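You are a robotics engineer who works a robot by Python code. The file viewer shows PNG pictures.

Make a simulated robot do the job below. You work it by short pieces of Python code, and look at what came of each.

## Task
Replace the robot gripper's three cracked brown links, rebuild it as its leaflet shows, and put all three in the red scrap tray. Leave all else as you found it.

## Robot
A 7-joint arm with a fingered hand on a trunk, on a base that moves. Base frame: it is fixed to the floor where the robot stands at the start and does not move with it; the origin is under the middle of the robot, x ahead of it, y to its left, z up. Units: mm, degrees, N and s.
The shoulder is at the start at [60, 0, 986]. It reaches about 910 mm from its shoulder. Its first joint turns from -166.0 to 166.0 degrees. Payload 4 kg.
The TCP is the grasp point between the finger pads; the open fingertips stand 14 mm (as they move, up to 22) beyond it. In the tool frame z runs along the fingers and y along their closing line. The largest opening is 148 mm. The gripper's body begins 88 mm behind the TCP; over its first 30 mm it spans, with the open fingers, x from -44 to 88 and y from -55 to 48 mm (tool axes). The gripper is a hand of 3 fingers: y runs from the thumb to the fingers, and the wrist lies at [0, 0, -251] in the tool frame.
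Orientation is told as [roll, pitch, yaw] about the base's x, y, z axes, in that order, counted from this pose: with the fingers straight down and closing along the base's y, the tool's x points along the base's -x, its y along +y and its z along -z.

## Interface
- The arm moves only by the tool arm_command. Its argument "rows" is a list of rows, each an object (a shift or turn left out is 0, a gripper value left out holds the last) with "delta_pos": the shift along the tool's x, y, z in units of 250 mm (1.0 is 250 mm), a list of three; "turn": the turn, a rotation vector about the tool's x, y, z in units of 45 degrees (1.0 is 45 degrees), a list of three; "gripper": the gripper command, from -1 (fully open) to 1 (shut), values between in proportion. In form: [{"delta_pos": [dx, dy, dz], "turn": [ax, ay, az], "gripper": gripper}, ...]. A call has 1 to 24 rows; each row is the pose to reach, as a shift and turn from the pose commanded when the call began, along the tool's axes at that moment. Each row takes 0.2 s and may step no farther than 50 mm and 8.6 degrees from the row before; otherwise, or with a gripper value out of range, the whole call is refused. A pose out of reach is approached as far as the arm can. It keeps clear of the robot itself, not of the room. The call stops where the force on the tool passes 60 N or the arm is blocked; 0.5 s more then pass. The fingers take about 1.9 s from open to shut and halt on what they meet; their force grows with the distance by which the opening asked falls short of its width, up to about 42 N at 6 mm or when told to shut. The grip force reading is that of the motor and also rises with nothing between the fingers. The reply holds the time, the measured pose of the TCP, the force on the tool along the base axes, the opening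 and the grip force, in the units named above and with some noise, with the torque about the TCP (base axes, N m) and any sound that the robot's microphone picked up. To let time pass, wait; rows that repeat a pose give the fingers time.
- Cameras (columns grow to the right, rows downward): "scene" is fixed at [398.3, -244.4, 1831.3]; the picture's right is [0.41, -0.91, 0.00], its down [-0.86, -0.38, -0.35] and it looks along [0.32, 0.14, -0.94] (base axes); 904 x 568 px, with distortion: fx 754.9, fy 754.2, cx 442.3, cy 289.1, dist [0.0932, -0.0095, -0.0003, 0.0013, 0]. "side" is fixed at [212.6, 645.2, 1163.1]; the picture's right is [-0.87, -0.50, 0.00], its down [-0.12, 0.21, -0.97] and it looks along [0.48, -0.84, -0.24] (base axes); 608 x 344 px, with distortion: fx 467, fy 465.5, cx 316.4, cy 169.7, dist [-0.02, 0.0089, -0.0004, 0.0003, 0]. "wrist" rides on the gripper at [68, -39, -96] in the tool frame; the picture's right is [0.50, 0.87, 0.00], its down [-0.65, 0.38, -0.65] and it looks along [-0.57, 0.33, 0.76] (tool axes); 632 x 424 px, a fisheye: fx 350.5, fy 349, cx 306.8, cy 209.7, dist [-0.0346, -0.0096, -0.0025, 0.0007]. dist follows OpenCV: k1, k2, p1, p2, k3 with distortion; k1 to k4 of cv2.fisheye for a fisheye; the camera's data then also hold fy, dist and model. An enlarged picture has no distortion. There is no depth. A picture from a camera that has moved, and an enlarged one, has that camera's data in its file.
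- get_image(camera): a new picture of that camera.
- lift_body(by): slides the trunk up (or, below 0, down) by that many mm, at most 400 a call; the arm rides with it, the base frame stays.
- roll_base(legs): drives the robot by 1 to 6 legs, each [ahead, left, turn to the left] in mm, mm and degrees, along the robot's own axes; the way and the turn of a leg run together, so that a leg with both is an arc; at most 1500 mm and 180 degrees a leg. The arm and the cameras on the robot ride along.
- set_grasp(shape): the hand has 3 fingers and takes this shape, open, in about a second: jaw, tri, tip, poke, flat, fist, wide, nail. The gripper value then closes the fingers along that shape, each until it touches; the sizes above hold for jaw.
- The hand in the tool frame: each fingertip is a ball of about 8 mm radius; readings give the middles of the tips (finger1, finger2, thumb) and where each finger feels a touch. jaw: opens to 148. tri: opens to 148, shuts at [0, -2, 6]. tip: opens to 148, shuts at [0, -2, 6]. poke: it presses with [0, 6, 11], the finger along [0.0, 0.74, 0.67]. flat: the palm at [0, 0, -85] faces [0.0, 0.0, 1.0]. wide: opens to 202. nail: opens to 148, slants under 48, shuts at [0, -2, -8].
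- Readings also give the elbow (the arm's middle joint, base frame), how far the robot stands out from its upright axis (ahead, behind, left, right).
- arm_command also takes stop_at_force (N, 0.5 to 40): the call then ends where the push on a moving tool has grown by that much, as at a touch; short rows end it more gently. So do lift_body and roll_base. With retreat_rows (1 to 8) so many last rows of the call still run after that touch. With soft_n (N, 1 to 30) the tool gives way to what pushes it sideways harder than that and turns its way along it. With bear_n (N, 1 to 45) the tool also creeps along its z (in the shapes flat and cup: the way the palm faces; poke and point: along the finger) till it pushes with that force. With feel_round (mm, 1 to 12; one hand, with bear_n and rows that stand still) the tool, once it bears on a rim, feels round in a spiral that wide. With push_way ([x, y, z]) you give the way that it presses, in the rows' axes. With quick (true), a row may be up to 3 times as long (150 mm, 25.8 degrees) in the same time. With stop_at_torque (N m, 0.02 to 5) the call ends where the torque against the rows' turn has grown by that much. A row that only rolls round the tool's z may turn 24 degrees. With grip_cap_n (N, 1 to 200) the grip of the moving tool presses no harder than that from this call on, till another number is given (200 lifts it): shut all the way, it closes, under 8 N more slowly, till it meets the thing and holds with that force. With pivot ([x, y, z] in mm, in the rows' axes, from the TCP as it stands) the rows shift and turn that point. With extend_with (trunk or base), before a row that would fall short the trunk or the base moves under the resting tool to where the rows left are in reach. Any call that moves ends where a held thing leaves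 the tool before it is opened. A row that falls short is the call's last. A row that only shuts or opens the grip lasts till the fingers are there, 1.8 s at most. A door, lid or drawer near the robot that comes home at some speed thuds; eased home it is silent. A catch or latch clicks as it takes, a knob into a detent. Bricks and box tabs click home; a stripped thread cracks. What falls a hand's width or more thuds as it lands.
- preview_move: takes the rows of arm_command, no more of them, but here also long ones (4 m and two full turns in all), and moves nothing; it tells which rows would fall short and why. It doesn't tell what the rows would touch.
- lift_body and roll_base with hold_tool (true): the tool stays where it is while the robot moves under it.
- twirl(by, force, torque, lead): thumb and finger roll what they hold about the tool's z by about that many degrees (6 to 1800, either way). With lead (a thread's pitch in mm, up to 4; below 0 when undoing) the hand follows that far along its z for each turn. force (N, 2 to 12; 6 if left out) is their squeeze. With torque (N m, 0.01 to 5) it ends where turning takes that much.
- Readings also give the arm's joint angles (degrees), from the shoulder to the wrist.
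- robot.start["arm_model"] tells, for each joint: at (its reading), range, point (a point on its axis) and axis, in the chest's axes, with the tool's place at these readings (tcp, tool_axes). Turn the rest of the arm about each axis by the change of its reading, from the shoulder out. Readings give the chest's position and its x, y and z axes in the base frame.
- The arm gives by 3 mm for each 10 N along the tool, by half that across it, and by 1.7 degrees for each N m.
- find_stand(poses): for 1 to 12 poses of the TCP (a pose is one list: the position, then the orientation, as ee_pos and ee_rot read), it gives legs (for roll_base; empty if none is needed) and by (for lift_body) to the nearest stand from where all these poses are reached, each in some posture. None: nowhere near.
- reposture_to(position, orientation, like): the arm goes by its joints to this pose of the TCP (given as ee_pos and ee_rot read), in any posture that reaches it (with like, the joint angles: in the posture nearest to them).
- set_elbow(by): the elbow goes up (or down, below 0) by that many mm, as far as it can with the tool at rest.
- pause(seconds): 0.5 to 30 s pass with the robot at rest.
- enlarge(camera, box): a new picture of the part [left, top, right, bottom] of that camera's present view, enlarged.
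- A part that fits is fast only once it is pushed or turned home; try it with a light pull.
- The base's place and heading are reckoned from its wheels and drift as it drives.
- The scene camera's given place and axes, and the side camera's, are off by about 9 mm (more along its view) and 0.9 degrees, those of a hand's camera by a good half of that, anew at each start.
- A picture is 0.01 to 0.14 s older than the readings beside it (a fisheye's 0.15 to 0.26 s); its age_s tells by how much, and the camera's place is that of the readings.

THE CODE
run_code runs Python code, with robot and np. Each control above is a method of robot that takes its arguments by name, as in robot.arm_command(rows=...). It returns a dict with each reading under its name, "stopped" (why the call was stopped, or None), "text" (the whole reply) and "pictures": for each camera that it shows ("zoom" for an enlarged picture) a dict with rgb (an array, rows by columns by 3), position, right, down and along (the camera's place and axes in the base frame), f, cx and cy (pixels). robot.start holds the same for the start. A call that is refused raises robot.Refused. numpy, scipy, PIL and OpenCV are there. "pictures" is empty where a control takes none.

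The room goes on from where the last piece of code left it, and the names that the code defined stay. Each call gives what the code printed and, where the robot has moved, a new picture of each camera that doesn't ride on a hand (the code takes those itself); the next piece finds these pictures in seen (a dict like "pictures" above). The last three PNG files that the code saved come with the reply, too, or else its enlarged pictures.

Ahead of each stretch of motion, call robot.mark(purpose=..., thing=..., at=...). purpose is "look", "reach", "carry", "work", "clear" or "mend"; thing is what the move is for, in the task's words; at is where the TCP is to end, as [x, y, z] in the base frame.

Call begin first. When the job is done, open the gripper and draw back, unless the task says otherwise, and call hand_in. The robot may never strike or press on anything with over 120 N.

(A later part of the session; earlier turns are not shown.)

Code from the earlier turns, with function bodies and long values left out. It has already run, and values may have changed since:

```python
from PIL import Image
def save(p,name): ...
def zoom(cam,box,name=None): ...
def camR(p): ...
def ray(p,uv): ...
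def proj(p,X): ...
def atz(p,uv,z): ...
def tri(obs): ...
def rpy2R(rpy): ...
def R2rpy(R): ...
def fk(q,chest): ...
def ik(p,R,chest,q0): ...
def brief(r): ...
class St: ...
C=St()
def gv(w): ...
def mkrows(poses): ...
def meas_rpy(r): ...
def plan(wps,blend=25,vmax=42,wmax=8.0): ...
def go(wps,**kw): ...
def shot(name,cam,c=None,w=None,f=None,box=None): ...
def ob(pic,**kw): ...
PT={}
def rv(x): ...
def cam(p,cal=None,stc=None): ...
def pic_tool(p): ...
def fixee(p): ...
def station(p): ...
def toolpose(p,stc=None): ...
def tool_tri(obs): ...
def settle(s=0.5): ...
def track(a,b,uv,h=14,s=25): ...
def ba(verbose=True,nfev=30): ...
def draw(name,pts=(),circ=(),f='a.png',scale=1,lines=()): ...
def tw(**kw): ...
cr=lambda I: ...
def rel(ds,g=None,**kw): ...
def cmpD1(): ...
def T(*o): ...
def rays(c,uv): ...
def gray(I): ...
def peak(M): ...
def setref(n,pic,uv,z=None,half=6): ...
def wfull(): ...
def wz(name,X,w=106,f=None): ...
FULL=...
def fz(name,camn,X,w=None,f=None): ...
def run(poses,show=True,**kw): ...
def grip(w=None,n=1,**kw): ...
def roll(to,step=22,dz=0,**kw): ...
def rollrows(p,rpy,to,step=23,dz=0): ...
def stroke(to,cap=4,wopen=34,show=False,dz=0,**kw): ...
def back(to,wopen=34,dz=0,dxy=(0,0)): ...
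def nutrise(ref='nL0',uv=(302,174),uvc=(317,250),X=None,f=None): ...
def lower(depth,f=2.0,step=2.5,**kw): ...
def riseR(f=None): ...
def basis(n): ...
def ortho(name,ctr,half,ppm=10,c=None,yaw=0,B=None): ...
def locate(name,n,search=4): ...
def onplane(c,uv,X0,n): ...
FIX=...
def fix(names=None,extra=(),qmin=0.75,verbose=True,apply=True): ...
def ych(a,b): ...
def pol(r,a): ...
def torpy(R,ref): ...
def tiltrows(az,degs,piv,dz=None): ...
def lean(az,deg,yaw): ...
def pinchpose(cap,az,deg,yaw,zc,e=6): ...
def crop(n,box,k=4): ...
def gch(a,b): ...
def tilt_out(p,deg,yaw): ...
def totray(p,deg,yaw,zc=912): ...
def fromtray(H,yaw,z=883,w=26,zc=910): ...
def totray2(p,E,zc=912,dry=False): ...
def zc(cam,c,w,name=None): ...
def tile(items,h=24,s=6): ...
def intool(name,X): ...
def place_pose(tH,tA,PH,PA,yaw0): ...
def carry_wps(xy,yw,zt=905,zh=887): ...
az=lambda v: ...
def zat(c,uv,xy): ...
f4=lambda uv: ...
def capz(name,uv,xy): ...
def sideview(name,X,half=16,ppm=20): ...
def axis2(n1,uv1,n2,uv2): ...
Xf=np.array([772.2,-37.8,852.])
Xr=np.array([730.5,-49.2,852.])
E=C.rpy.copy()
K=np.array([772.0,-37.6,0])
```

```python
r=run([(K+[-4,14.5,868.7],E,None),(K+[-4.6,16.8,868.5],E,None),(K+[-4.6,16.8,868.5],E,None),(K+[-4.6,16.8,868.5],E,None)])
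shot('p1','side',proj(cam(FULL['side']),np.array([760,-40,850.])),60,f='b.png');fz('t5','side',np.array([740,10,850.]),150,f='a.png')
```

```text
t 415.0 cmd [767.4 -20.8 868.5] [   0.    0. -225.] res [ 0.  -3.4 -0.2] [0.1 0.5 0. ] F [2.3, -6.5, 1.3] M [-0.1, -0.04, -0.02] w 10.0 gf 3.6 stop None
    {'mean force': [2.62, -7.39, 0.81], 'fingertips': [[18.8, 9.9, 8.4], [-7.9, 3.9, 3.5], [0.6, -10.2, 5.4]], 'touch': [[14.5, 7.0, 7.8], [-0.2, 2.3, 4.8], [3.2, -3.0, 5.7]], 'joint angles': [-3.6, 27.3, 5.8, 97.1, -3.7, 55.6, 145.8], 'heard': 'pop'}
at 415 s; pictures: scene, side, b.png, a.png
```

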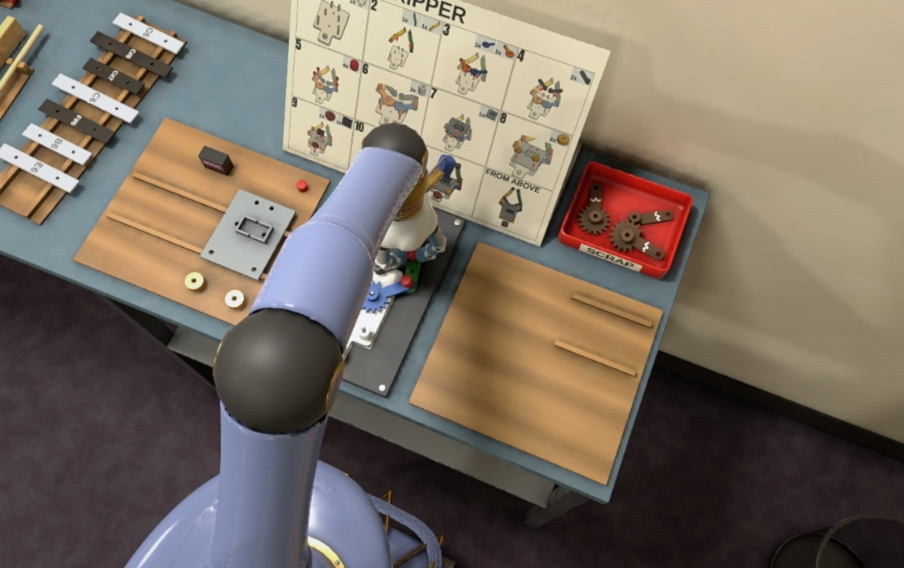

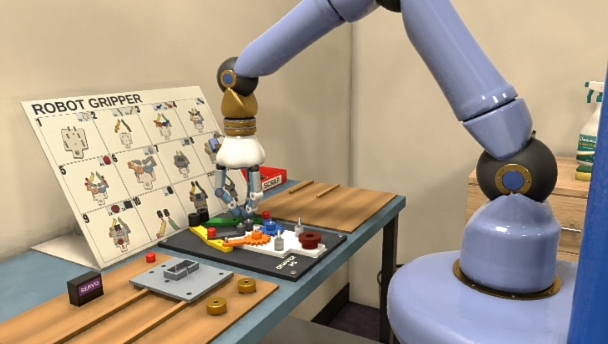

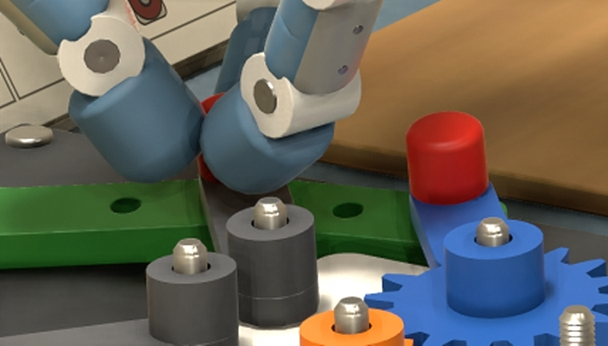

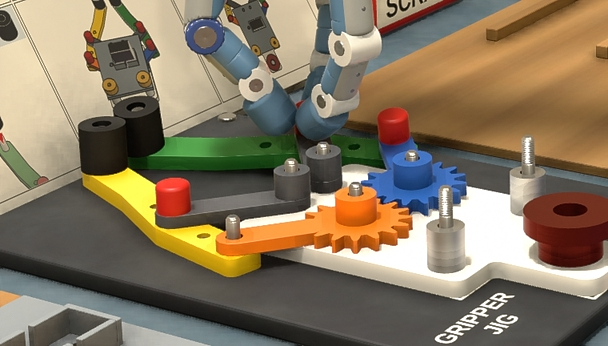

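```python
r=run([(K+[-5,18.5,869.5],E,None),(K+[-5.4,20,871],E,None),(K+[-5.4,20,871],E,None),(K+[-5.4,20,871],E,None)])
shot('p1','side',proj(cam(FULL['side']),np.array([760,-40,850.])),60,f='b.png');fz('t5','side',np.array([740,10,850.]),150,f='a.png');shot('t1','wrist',box=[215,90,415,290],f='c.png')
```

```text
t 416.0 cmd [767.4 -20.8 868.5] [   0.    0. -225.] res [ 0.5 -1.8 -2. ] [ 0.1  0.5 -0.1] F [1.3, -5.3, -1.1] M [0.01, -0.01, -0.01] w 10.0 gf 3.5 stop stopped in row 3: the held thing left the tool; the commanded pose is now the measured one
    {'fingertips': [[18.8, 9.9, 8.4], [-7.2, 4.2, 3.3], [0.0, -8.9, 5.0]], 'touch': [[15.3, 8.0, 8.2], None, None], 'joint angles': [-3.8, 27.3, 5.6, 96.9, -3.8, 55.9, 146.1]}
at 416 s; pictures: scene, side, b.png, a.png, c.png
```

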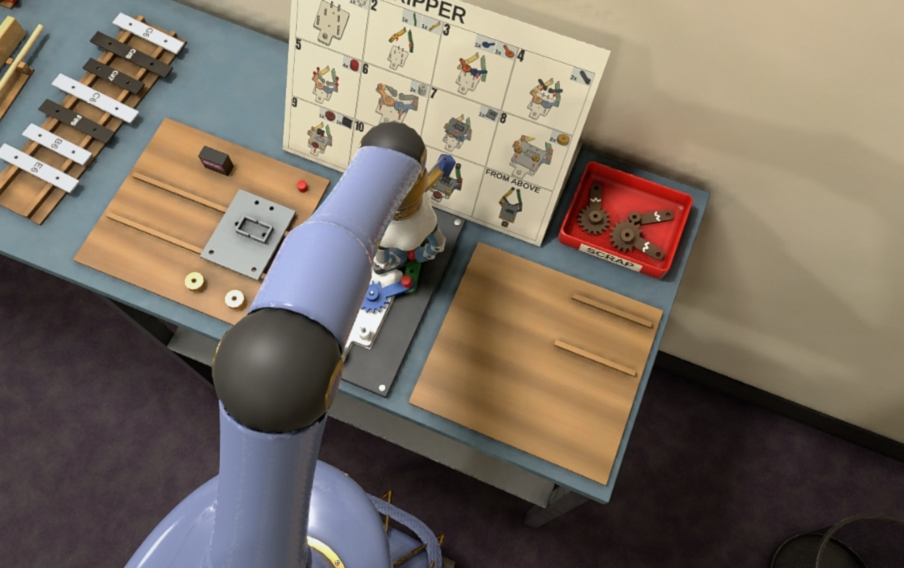

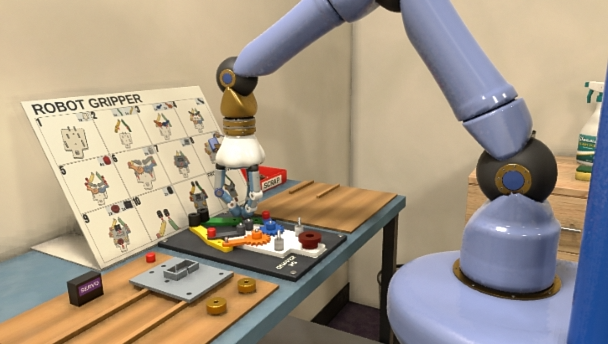

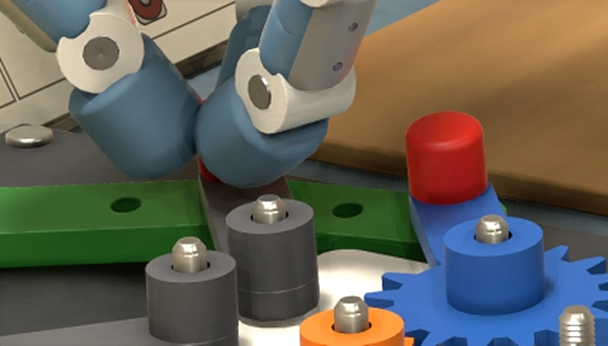

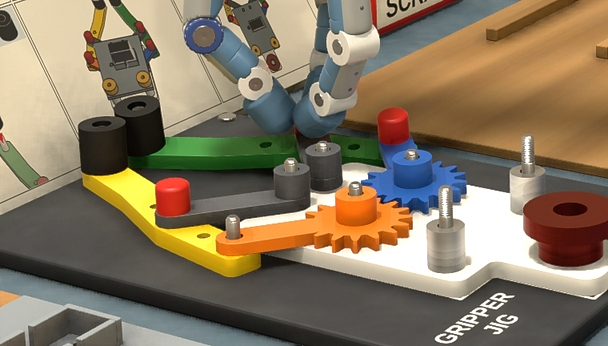

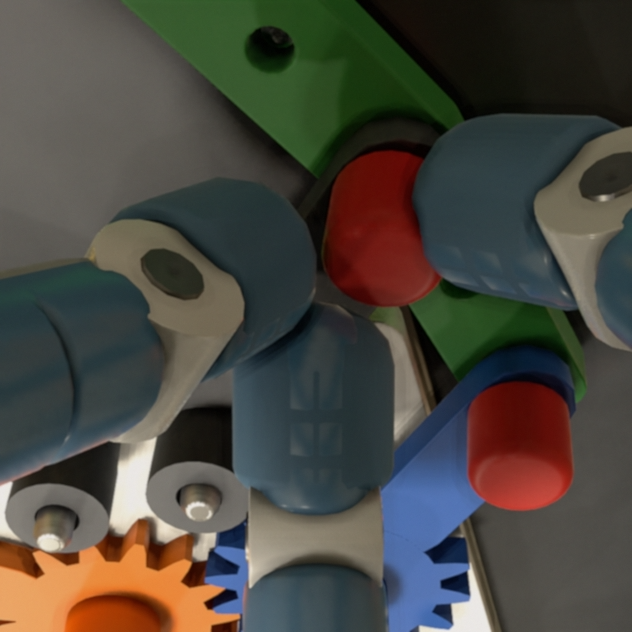

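```python
C.p=np.array([767.9,-23.1,867.8])
r=run([(C.p+[0.3,-1,0],E,gv(23)),(C.p+[0.8,-3,0],E,None),(K+[-2,7.5,867],E,None),(K+[-0.8,3,865.5],E,None),(K+[0,0,863.5],E,None)])
settle();fix(names=FIX+['gh1','gh2','yh1','yh2'])
shot('p1','side',proj(cam(FULL['side']),np.array([760,-40,850.])),60,f='b.png');fz('t5','side',np.array([740,10,850.]),150);shot('t1','wrist',box=[215,90,415,290],f='c.png')
Image.fromarray(np.vstack([np.hstack([sideview(n,Xf,12) for n in ('cg0','p0','p1')]),np.hstack([sideview(n,Xr,12) for n in ('cg0','p0','p1')])])).save('a.png')
```

```text
t 417.4 cmd [772.  -37.6 863.5] [   0.    0. -225.] res [ 0.4  0.7 -1.1] [0.  0.3 0. ] F [0.3, -0.9, -0.4] M [0.02, 0.0, 0.03] w 23.3 gf 0.1 stop None
    {'fingertips': [[16.5, 10.1, 5.5], [-17.7, 10.0, 5.6], [-0.4, -20.3, 5.8]], 'joint angles': [-2.4, 28.0, 5.3, 96.5, -3.4, 55.6, 144.0]}
pause: pos [772.4, -37.0, 862.4] [0.0, 0.5, 134.9] res [ 0.4  0.6 -1.1] F [-0.1, 0.4, 0.8] M [0.01, 0.05, 0.0] w 23.3 0.1 [[16.5, 10.1, 5.5], [-17.7, 10.0, 5.6], [-0.4, -20.3, 5.8]]
fix [771.42 -36.31 864.69] [  0.06   0.49 134.95] sd [0.39 0.32 0.47] cmd [772.  -37.6 863.5] [   0.    0. -225.] corr [-0.44  0.23  0.87 -0.   -0.04  0.02]
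    [('txtG', 0.97, 0.1), ('rRL', 0.8, 0.3), ('tipY', 0.8, 1.3), ('tipG', 0.83, 0.5)]
at 418 s; pictures: scene, side, b.png, c.png, a.png
```

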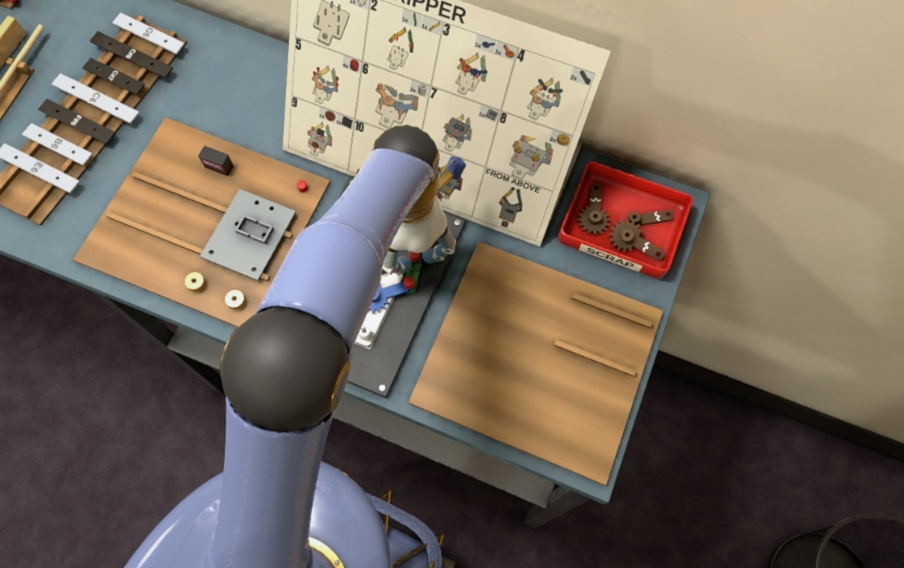

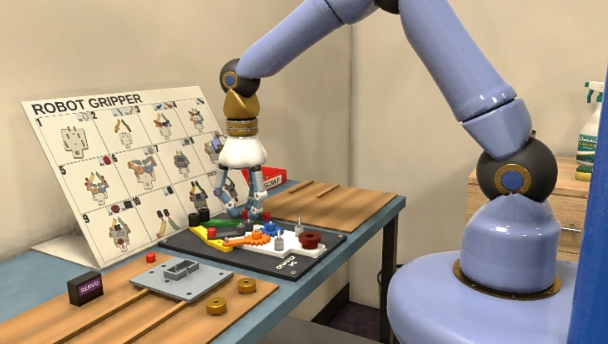

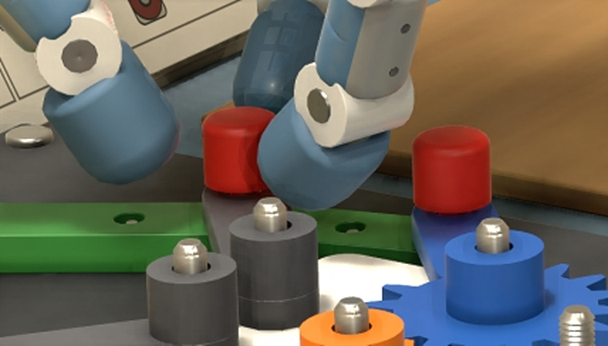

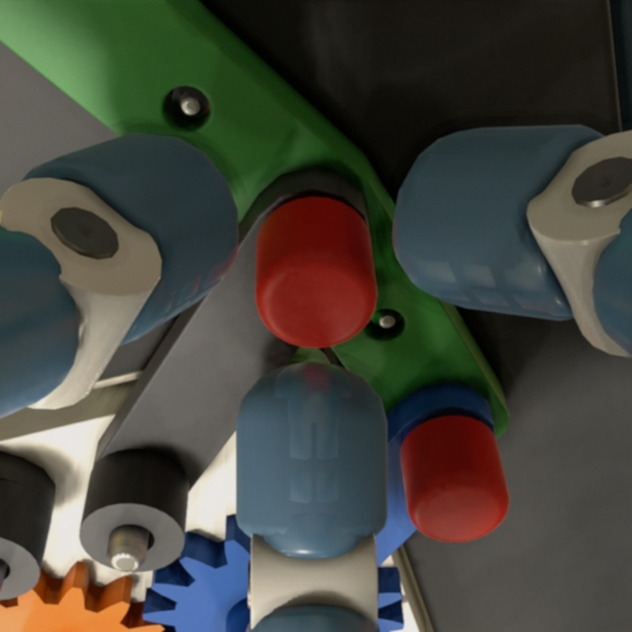

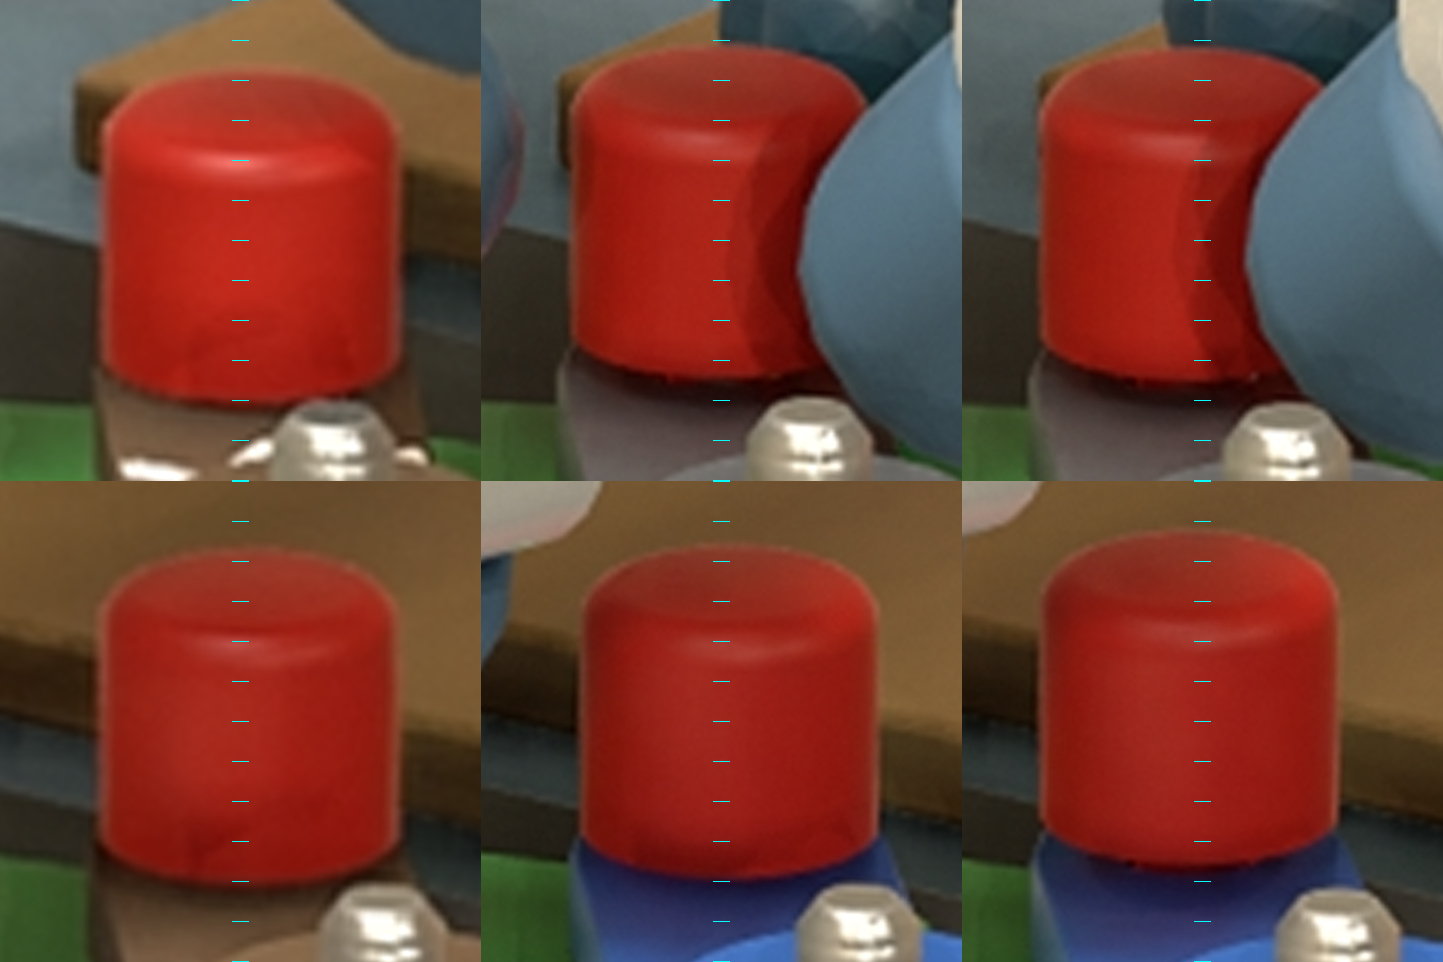

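```python
K=np.array([772.0,-37.2,0])
r=run([(K+[0,0,862],E,1.0)]*2,grip_cap_n=4.5,show=False)
r=run([(K+[-1.2,4.5,861.5],E,None),(K+[-2.4,9,862],E,None),(K+[-3.6,13.5,863],E,None),(K+[-4.5,17,864.5],E,None),(K+[-5,18.5,866.5],E,None),(K+[-5,18.5,866.5],E,None),(K+[-5,18.5,866.5],E,None)])
shot('p1','side',proj(cam(FULL['side']),np.array([760,-40,850.])),60,f='b.png');fz('t5','side',np.array([740,10,850.]),150,f='a.png');shot('t1','wrist',box=[215,90,415,290],f='c.png')
```

```text
t 420.7 cmd [768.36 -23.53 863.08] [   0.    0. -225.] res [ 0.35 -0.67  1.82] [ 0.3  0.7 -0.3] F [1.4, -5.7, 0.5] M [-0.06, 0.01, 0.0] w 10.3 gf 4.4 stop stopped in row 7: the held thing left the tool; the commanded pose is now the measured one
    {'mean force': [2.6, -9.71, 0.86], 'fingertips': [[17.4, 9.7, 8.1], [-6.6, 3.0, 2.5], [0.1, -10.4, 4.1]], 'touch': [[13.8, 8.0, 7.8], [-1.4, 0.9, 3.4], None], 'joint angles': [-4.3, 27.5, 5.0, 97.1, -3.9, 55.4, 146.2]}
at 421 s; pictures: scene, side, b.png, a.png, c.png
```

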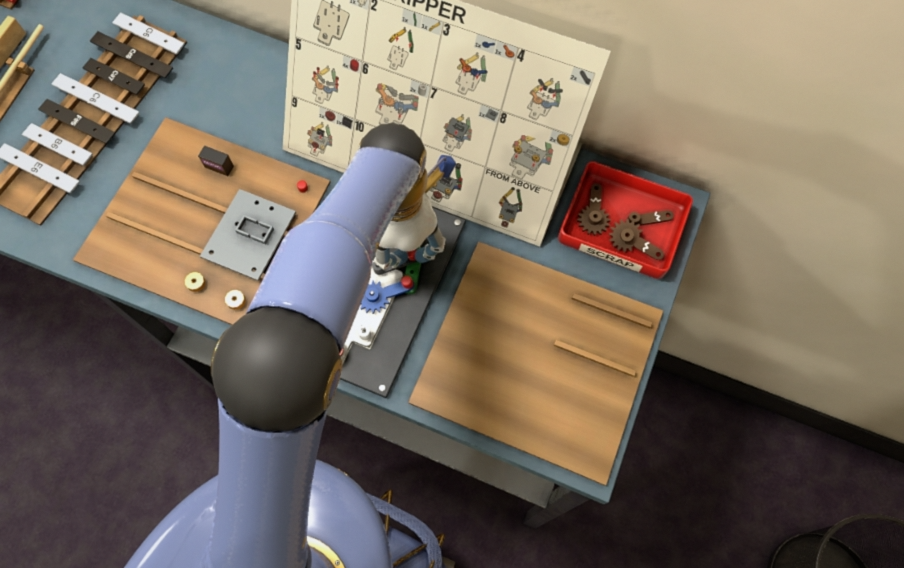

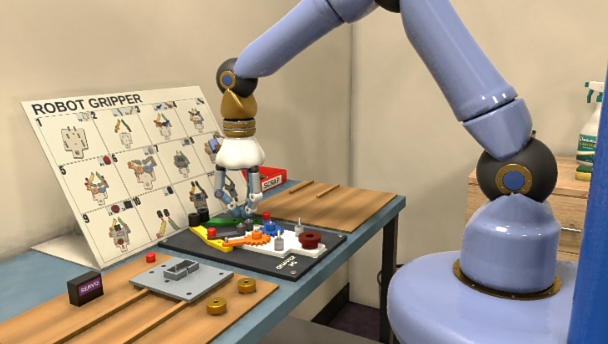

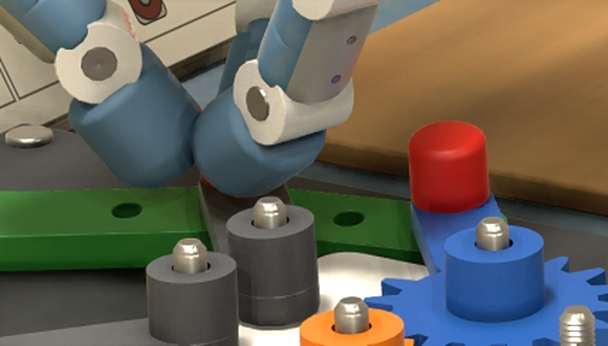

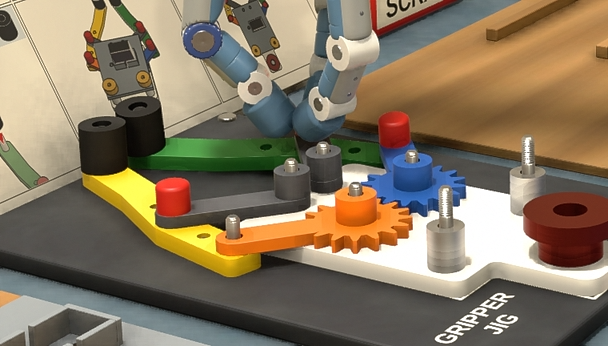

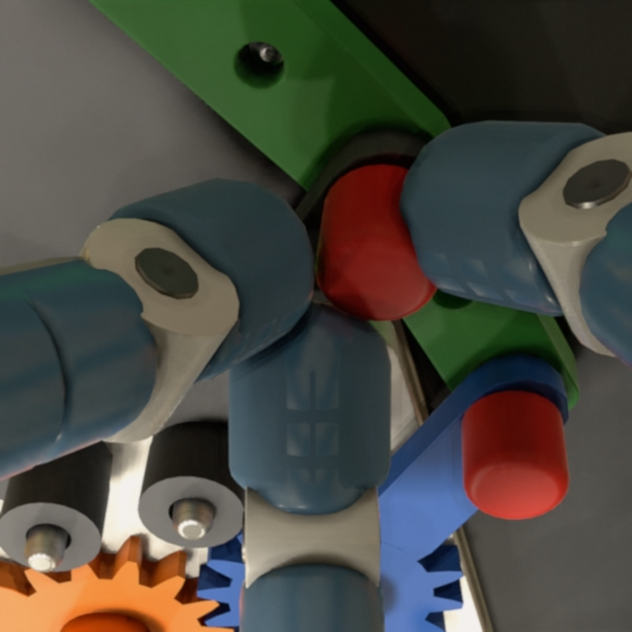

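```python
fix(names=['txtG','rRL','txtR','txtJ','rFL','rFR','yh1','yh2'],apply=False,extra=[('t1','pinLR',(193,521)),('t1','pinLL',(43,550))])
c=cam('t1')
print('front top',atz(c,(378,272),860.5),'rear top',atz(c,(517,478),860.5),'hole',atz(c,(259,62),840.3),'jigpin',atz(c,(264,51),837.5),PT['gh1'])
fz('t6','side',np.array([845,10,850.]),45,f='a.png');fz('t7','scene',np.array([830,5,850.]),110,f='b.png')
Xt=np.array([845,1,850.])
Image.fromarray(np.hstack([sideview(n,Xt,22,12) for n in ('cg0','t6')])).save('c.png')
```

```text
fix [769.26 -25.8  867.35] [  0.21   0.94 134.69] sd [0.57 0.36 0.62] cmd [768.36 -23.53 863.08] [   0.    0. -225.] corr [ 0.39 -1.03  2.28 -0.03 -0.2  -0.  ]
    [('txtG', 0.99, 0.3), ('rRL', 0.79, 0.6), ('yh2', 0.76, 0.5), ('pinLR', 1.0, 0.2), ('pinLL', 1.0, 0.9)]
front top [770.02 -34.14 860.5 ] rear top [729.42 -46.07 860.5 ] hole [791.   -25.17 840.3 ] jigpin [791.07 -25.84 837.5 ] [790.86 -26.14 839.5 ]
at 421 s; pictures: a.png, b.png, c.png
```

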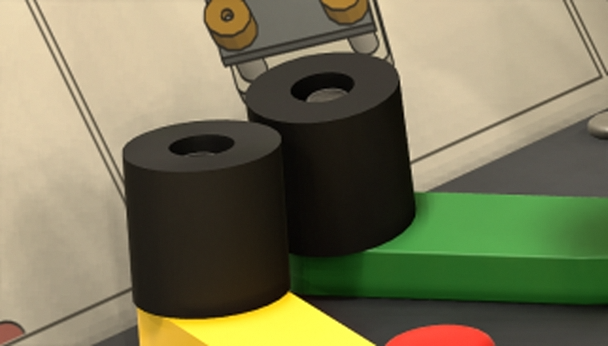

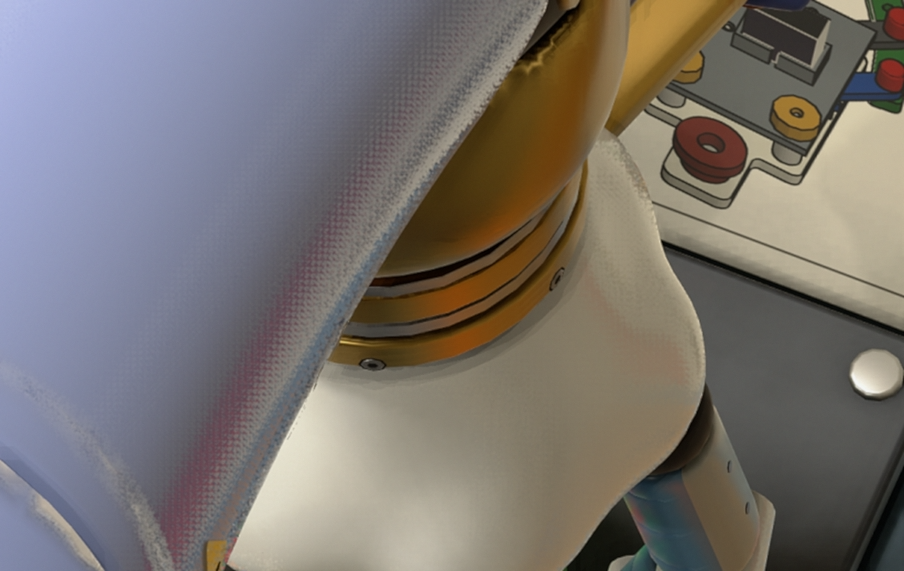

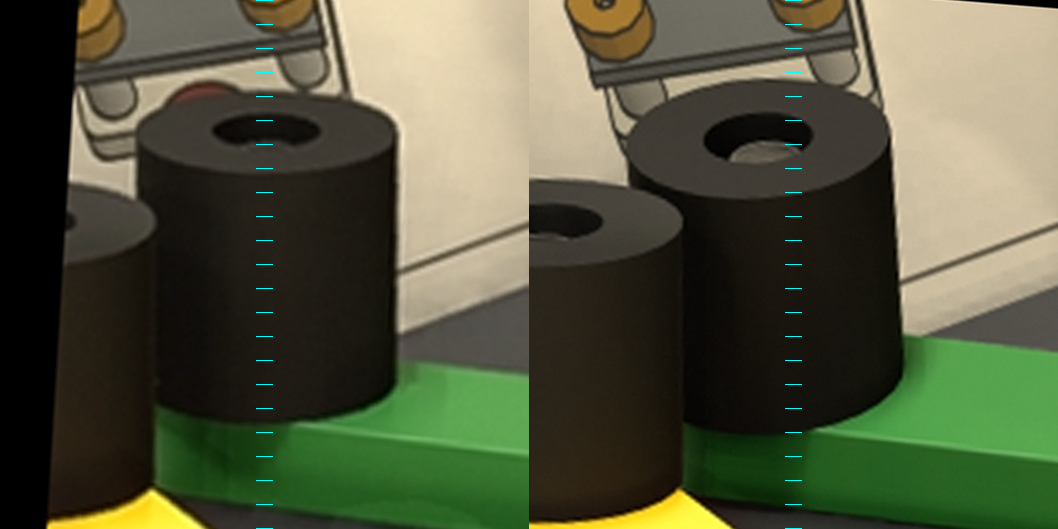

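```python
C.p=np.array([769.0,-24.7,867.0]);K=np.array([772.0,-37.3,0])
ps=[(C.p+[0.3,-1,0],E,gv(23)),(C.p+[0.9,-3.5,0],E,None),(K+[-1.5,5,866.5],E+[0,0,-3],None),(K+[-0.3,1,866],E+[0,0,-11],None),(K+[0,0,865.5],E+[0,0,-19],None),(K+[0,0,865],E+[0,0,-27],None),(K+[0,0,865],E+[0,0,-31],None)]
print(robot.preview_move(rows=mkrows(ps))['text'][:300])
Et=lean(133.6,14,-256);print(robot.preview_move(rows=mkrows(ps+[(K+[-1,1,862],lean(133.6,7,-256),None),(K+[-1,1,862],Et,None)]))['text'][:300])
```

```text
every row is in reach
fingertips at the last pose, as now bent (base frame): [[765.0, -54.0, 856.0], [766.0, -29.0, 860.0], [780.0, -33.0, 859.0]]
every row is in reach
fingertips at the last pose, as now bent (base frame): [[765.0, -54.0, 855.0], [766.0, -29.0, 856.0], [780.0, -33.0, 858.0]]
at 421 s; pictures: scene, side
```

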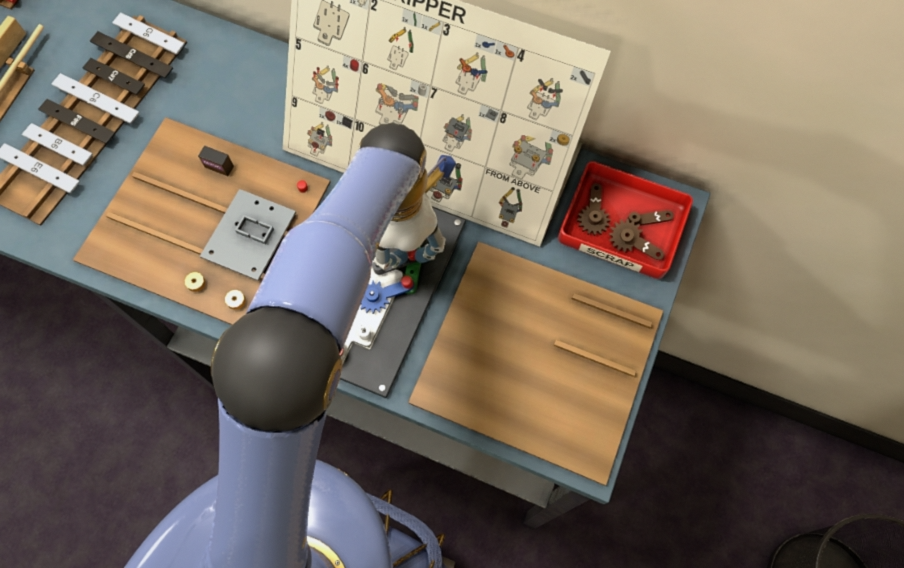

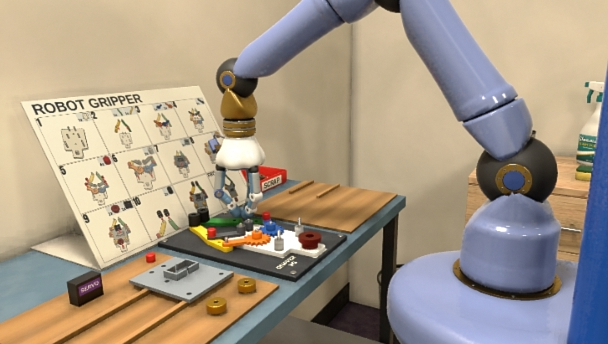

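```python
E0=lean(133.6,-5,-256)
ps=[(C.p+[0.3,-1,0],E,gv(22)),(C.p+[0.9,-3.5,0],E,None),(K+[-1.5,5,866.5],E+[0,0,-3],None)]+[(K+[-0.3*(1-t),1*(1-t),866-2*t],E+(E0-E)*(0.3+0.7*t),None) for t in (0,0.3,0.6,0.85,1)]
r=run(ps)
settle();fix(names=['txtG','rRL','txtR','txtJ','rFL','rFR','yh1','yh2','gh1','gh2','tipG'])
shot('p1','side',proj(cam(FULL['side']),np.array([760,-40,850.])),60,f='b.png');shot('t1','wrist',box=[215,90,415,290],f='c.png')
```

```text
t 422.6 cmd [772.  -37.3 864. ] [   2.47   -4.35 -256.09] res [-1.6  2.5  0. ] [-0.27  0.85 -0.21] F [0.8, 0.2, 0.8] M [0.03, 0.01, -0.01] w 22.5 gf 0.0 stop None
    {'fingertips': [[16.1, 10.4, 5.8], [-16.1, 9.5, 6.5], [0.7, -19.3, 6.4]], 'joint angles': [-5.5, 29.8, -1.1, 93.6, 4.3, 59.4, 168.4]}
pause: pos [770.5, -35.1, 863.9] [2.3, -3.5, 103.7] res [-1.5  2.2 -0.1] F [-1.0, 0.3, 0.5] M [0.0, 0.01, -0.01] w 22.5 0.0 [[16.1, 10.4, 5.8], [-16.1, 9.5, 6.5], [0.7, -19.3, 6.4]]
fix [770.53 -35.44 863.48] [  2.19  -3.47 103.8 ] sd [0.3  0.5  0.43] cmd [772.  -37.3 864. ] [   2.47   -4.35 -256.09] corr [-0.28 -0.52 -0.32 -0.02 -0.07  0.01]
    [('rRL', 0.79, 0.4), ('rFL', 0.94, 1.1), ('tipG', 0.76, 0.3)]
at 423 s; pictures: scene, side, b.png, c.png
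```

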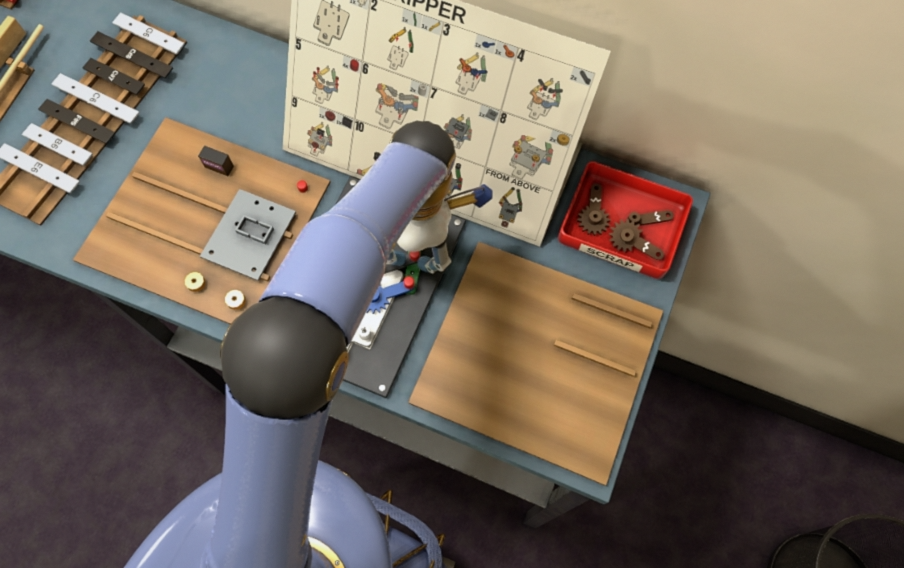

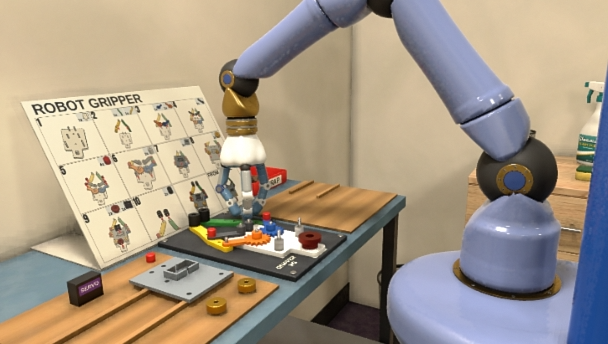

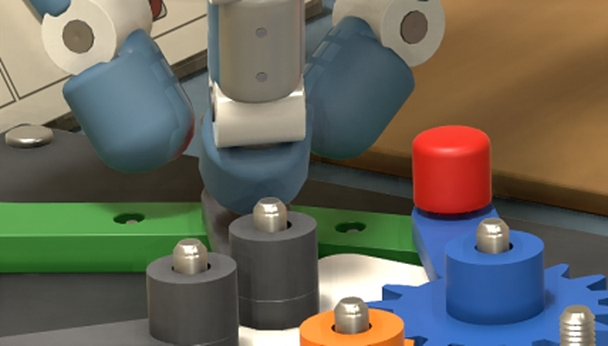

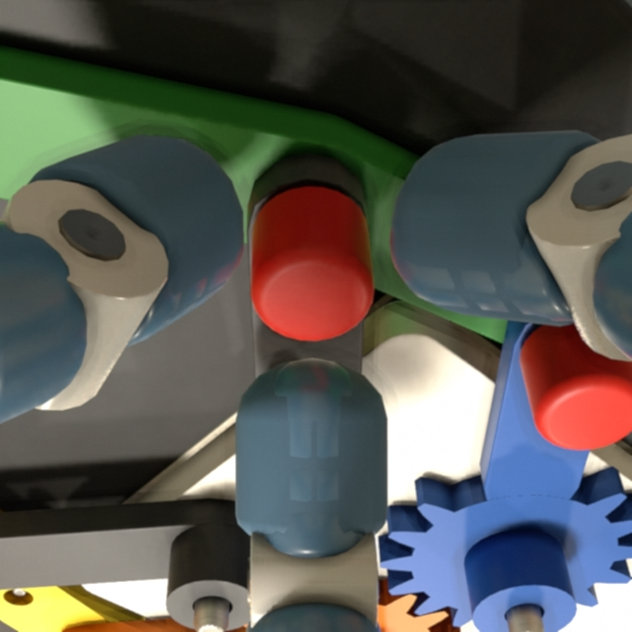

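```python
print(atz(cam('t1'),(312,293),859.9))
Kc=np.array([771.7,-36.9,0])+pol(0.4,133.6)*-1
r=run([(Kc+[0,0,862],E0,gv(17)),(Kc+[0,0,859.5],E0,None),(Kc+[0,0,857],E0,None),(Kc+[0,0,855.5],E0,None)],grip_cap_n=5.5)
r=grip(None,n=2)
piv=Kc+pol(13.5,133.6)+[0,0,851]
ps=tiltrows(133.6,[4,8,12,15,15,15],piv);print(robot.preview_move(rows=mkrows(ps))['text'][:100])
r=run(ps)
shot('p1','side',proj(cam(FULL['side']),np.array([760,-40,850.])),60,f='b.png');shot('t1','wrist',box=[215,90,415,290],f='c.png')
```

```text
[772.19 -36.72 859.9 ]
t 424.4 cmd [771.98 -37.19 855.5 ] [   2.47   -4.35 -256.09] res [0.12 0.59 0.  ] [-0.17  0.75 -0.11] F [-0.3, 0.1, 5.1] M [0.05, 0.07, -0.02] w 18.4 gf 5.5 stop None
    {'fingertips': [[11.5, 7.4, 4.1], [-13.1, 7.2, 4.0], [0.7, -14.1, 4.5]], 'touch': [[6.6, 3.4, 3.6], [-10.6, 4.8, 11.0], [-0.4, -8.1, 4.7]], 'joint angles': [-5.3, 30.6, -1.2, 93.7, 4.4, 58.7, 168.0]}
t 424.9 cmd [771.98 -37.19 855.5 ] [   2.47   -4.35 -256.09] res [ 0.22  0.59 -0.2 ] [-0.17  0.75 -0.11] F [-1.1, 0.6, 4.8] M [0.06, 0.06, -0.03] w 18.4 gf 5.3 stop None
    {'mean force': [-1.04, 0.9, 4.01], 'fingertips': [[11.5, 7.4, 4.1], [-11.6, 7.4, 3.7], [0.0, -13.6, 4.1]], 'touch': [[7.0, 2.2, 4.2], [-9.3, 4.0, 8.6], [0.0, -8.0, 3.9]], 'joint angles': [-5.3, 30.6, -1.2, 93.7, 4.4, 58.7, 168.0]}
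every row is in reach
fingertips at the last pose, as now bent (base frame): [[768.0, -50.0, 855.0],
t 426.6 cmd [770.86 -36.01 858.84] [  -4.98    8.68 -256.38] res [ 1.04  0.51 -1.44] [ 0.08  0.62 -0.22] F [-0.7, 0.7, -0.5] M [0.03, 0.03, -0.01] w 13.5 gf 5.7 stop None
    {'mean force': [-0.65, -0.06, -0.13], 'fingertips': [[7.9, 6.4, 4.0], [-7.4, 5.3, 2.2], [0.6, -11.4, 3.5]], 'touch': [[6.5, 3.3, 3.4], [-6.0, 1.8, 6.1], [0.1, -8.2, 2.5]], 'joint angles': [-31.1, 27.1, -25.4, 103.2, 3.2, 46.2, 172.7]}
at 427 s; pictures: scene, side, b.png, c.png
```

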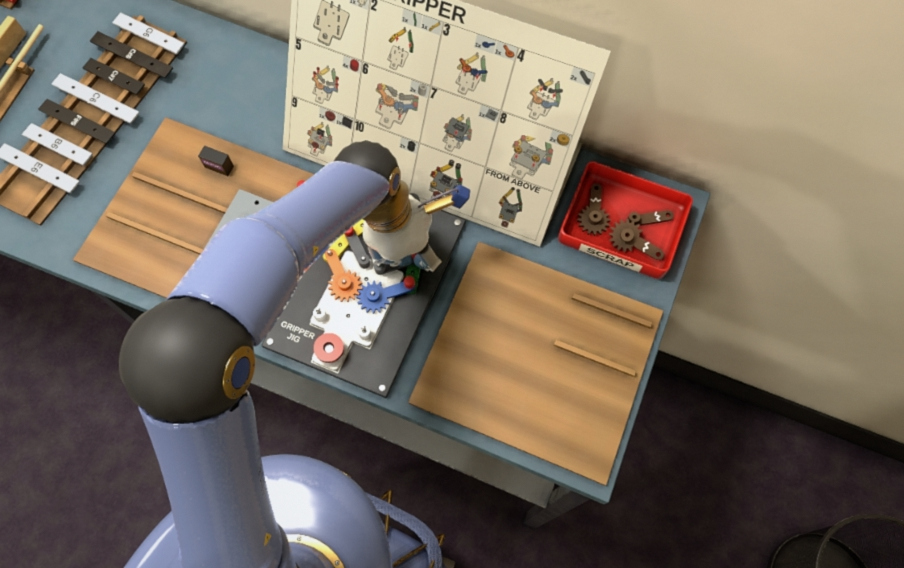

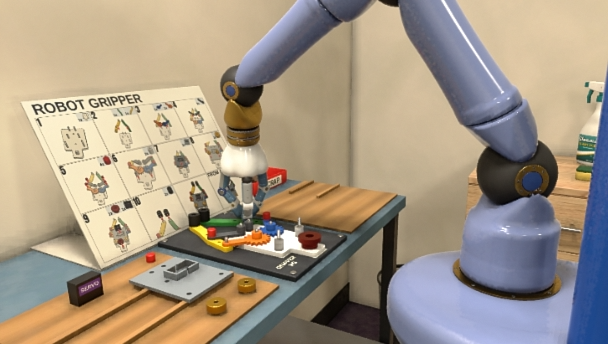

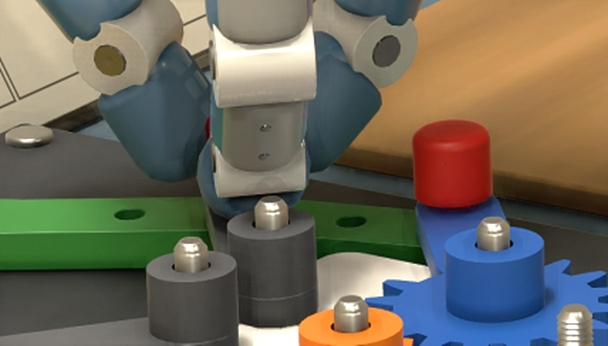

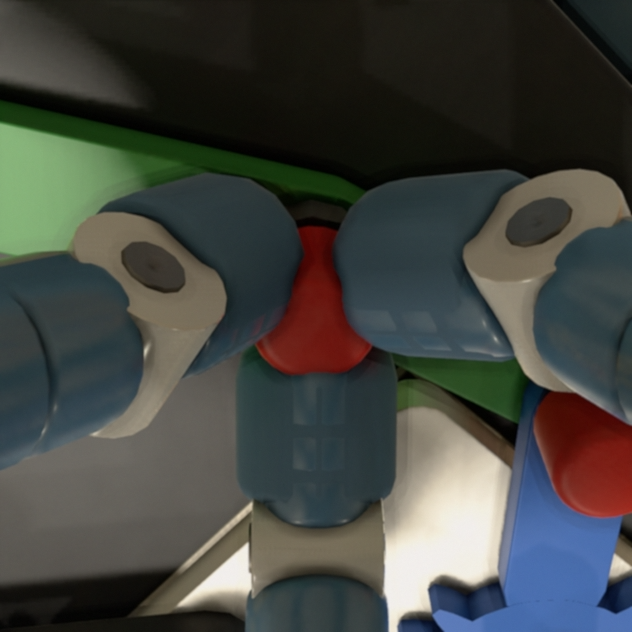

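```python
piv=Kc+pol(10,133.6)+[0,0,851]
ps=tiltrows(133.6,[2,4,6,7,7,7],piv,dz=[-0.8,-1.6,-2.4,-2.8,-2.8,-2.8]);txt=robot.preview_move(rows=mkrows(ps))['text'];print(txt[:200])
if txt.startswith('every'):
    r=run(ps,grip_cap_n=7)
    shot('p1','side',proj(cam(FULL['side']),np.array([760,-40,850.])),60,f='b.png');shot('t1','wrist',box=[215,90,415,290],f='c.png')
```

```text
every row is in reach
fingertips at the last pose, as now bent (base frame): [[767.0, -46.0, 854.0], [764.0, -30.0, 850.0], [782.0, -33.0, 854.0]]
t 427.9 cmd [770.15 -35.28 857.  ] [  -8.59   14.73 -257.11] res [ 0.15  0.28 -2.  ] [-0.11  0.77 -0.19] F [-0.4, 0.6, 2.5] M [0.01, 0.0, 0.03] w 12.0 gf 7.3 stop None
    {'mean force': [-0.87, -0.38, 2.32], 'fingertips': [[9.0, 4.9, 3.5], [-6.0, 4.2, 2.6], [0.6, -11.4, 3.5]], 'touch': [[6.5, 3.5, 3.0], [-5.3, 3.4, 4.6], [0.1, -7.9, 4.0]], 'joint angles': [-47.6, 29.4, -42.0, 107.5, 6.4, 40.4, 172.8]}
at 428 s; pictures: scene, side, b.png, c.png
```

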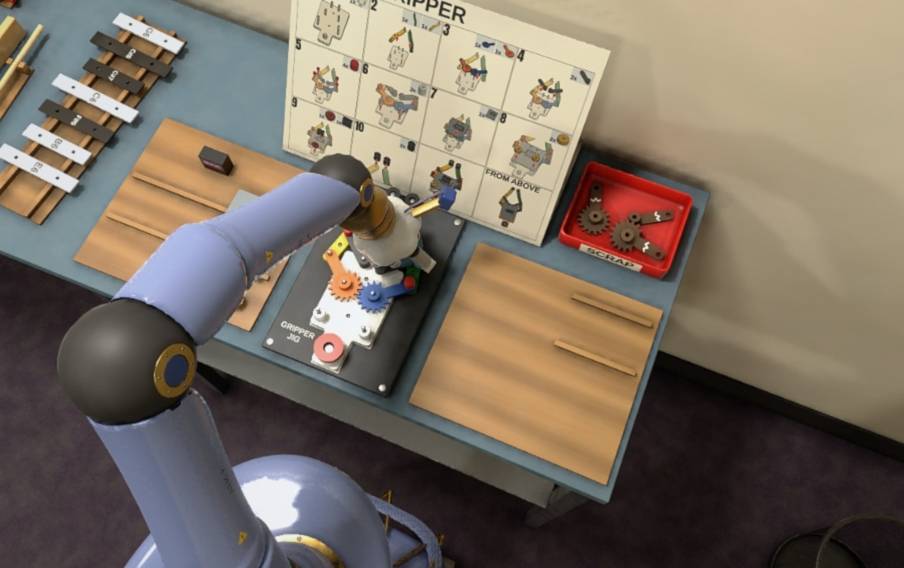

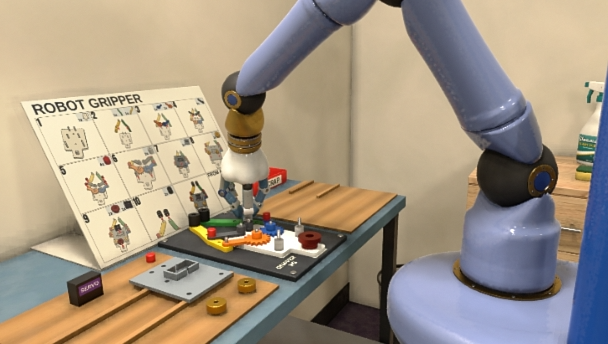

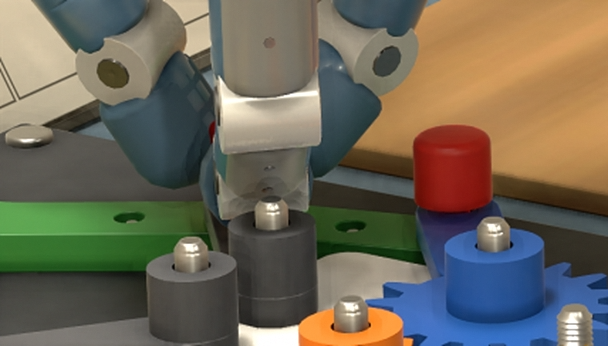

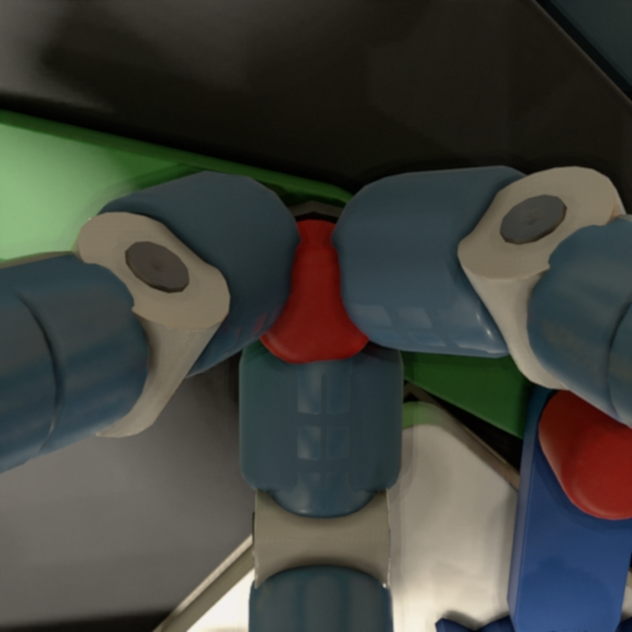

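```python
r=run([(C.p+[0,0,1.5],C.rpy.copy(),None),(C.p+[0,0,2.5],C.rpy.copy(),None)],show=False);print(r['wrist_force'],r.get('heard'))
r=run([(C.p.copy(),C.rpy.copy(),gv(24))],grip_cap_n=4,show=False);print(r['gripper_width'],r.get('heard'),r['fingertips'])
K=np.array([772.1,-36.9,0]);E=np.array([0,0,-215.])
r=go([dict(p=K+[-0.8,0.8,866],rpy=lean(133.6,9,-254),v=4,b=2),dict(p=K+[0,0,876],rpy=lean(133.6,2,-240),v=5,b=2),dict(p=K+[0,0,881],rpy=E,v=5)],wmax=7)
r=grip(None,n=1)
fix(names=['txtG','rRL','txtR','txtJ','rFL','rFR','yh1','yh2','gh1','gh2','tipG'])
shot('p1','side',proj(cam(FULL['side']),np.array([760,-40,855.])),60,f='b.png');shot('t1','wrist',box=[215,70,415,270],f='c.png')
```

```text
[-0.2, -0.5, -1.1] None
22.5 None [[12.6, 8.3, 3.4], [-10.3, 7.0, 1.6], [0.0, -16.3, 4.9]]
t 432.4 cmd [772.1 -36.9 881. ] [   0.    0. -215.] res [ 0.2 -0.1 -1.9] [0.3 0.7 0.1] F [0.1, -0.6, -0.1] M [0.03, 0.01, 0.01] w 23.9 gf 0.1 stop None
    {'fingertips': [[17.7, 10.3, 5.9], [-17.1, 10.3, 6.3], [-0.1, -20.1, 5.6]], 'joint angles': [-29.3, 29.6, -30.8, 95.4, 16.4, 59.2, 118.3]}
t 433.9 cmd [772.1 -36.9 881. ] [   0.    0. -215.] res [ 0.4  0.4 -1.9] [0.3 0.7 0. ] F [0.6, -0.3, 0.1] M [0.0, -0.02, 0.03] w 0.0 gf 3.8 stop None
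    {'mean force': [-0.08, 0.0, 0.05], 'fingertips': [[6.7, 4.1, 7.1], [-5.3, 3.7, 6.9], [0.3, -6.6, 6.4]], 'joint angles': [-29.4, 29.7, -30.9, 95.3, 16.4, 59.3, 118.4]}
fix [773.26 -37.38 881.28] [  0.31   0.75 145.01] sd [0.33 0.3  0.52] cmd [772.1 -36.9 881. ] [   0.    0. -215.] corr [ 1.   -0.84  1.14 -0.01 -0.   -0.05]
    [('rFL', 0.98, 0.1), ('yh2', 0.77, 0.7), ('gh1', 0.76, 0.5)]
at 434 s; pictures: scene, side, b.png, c.png
```

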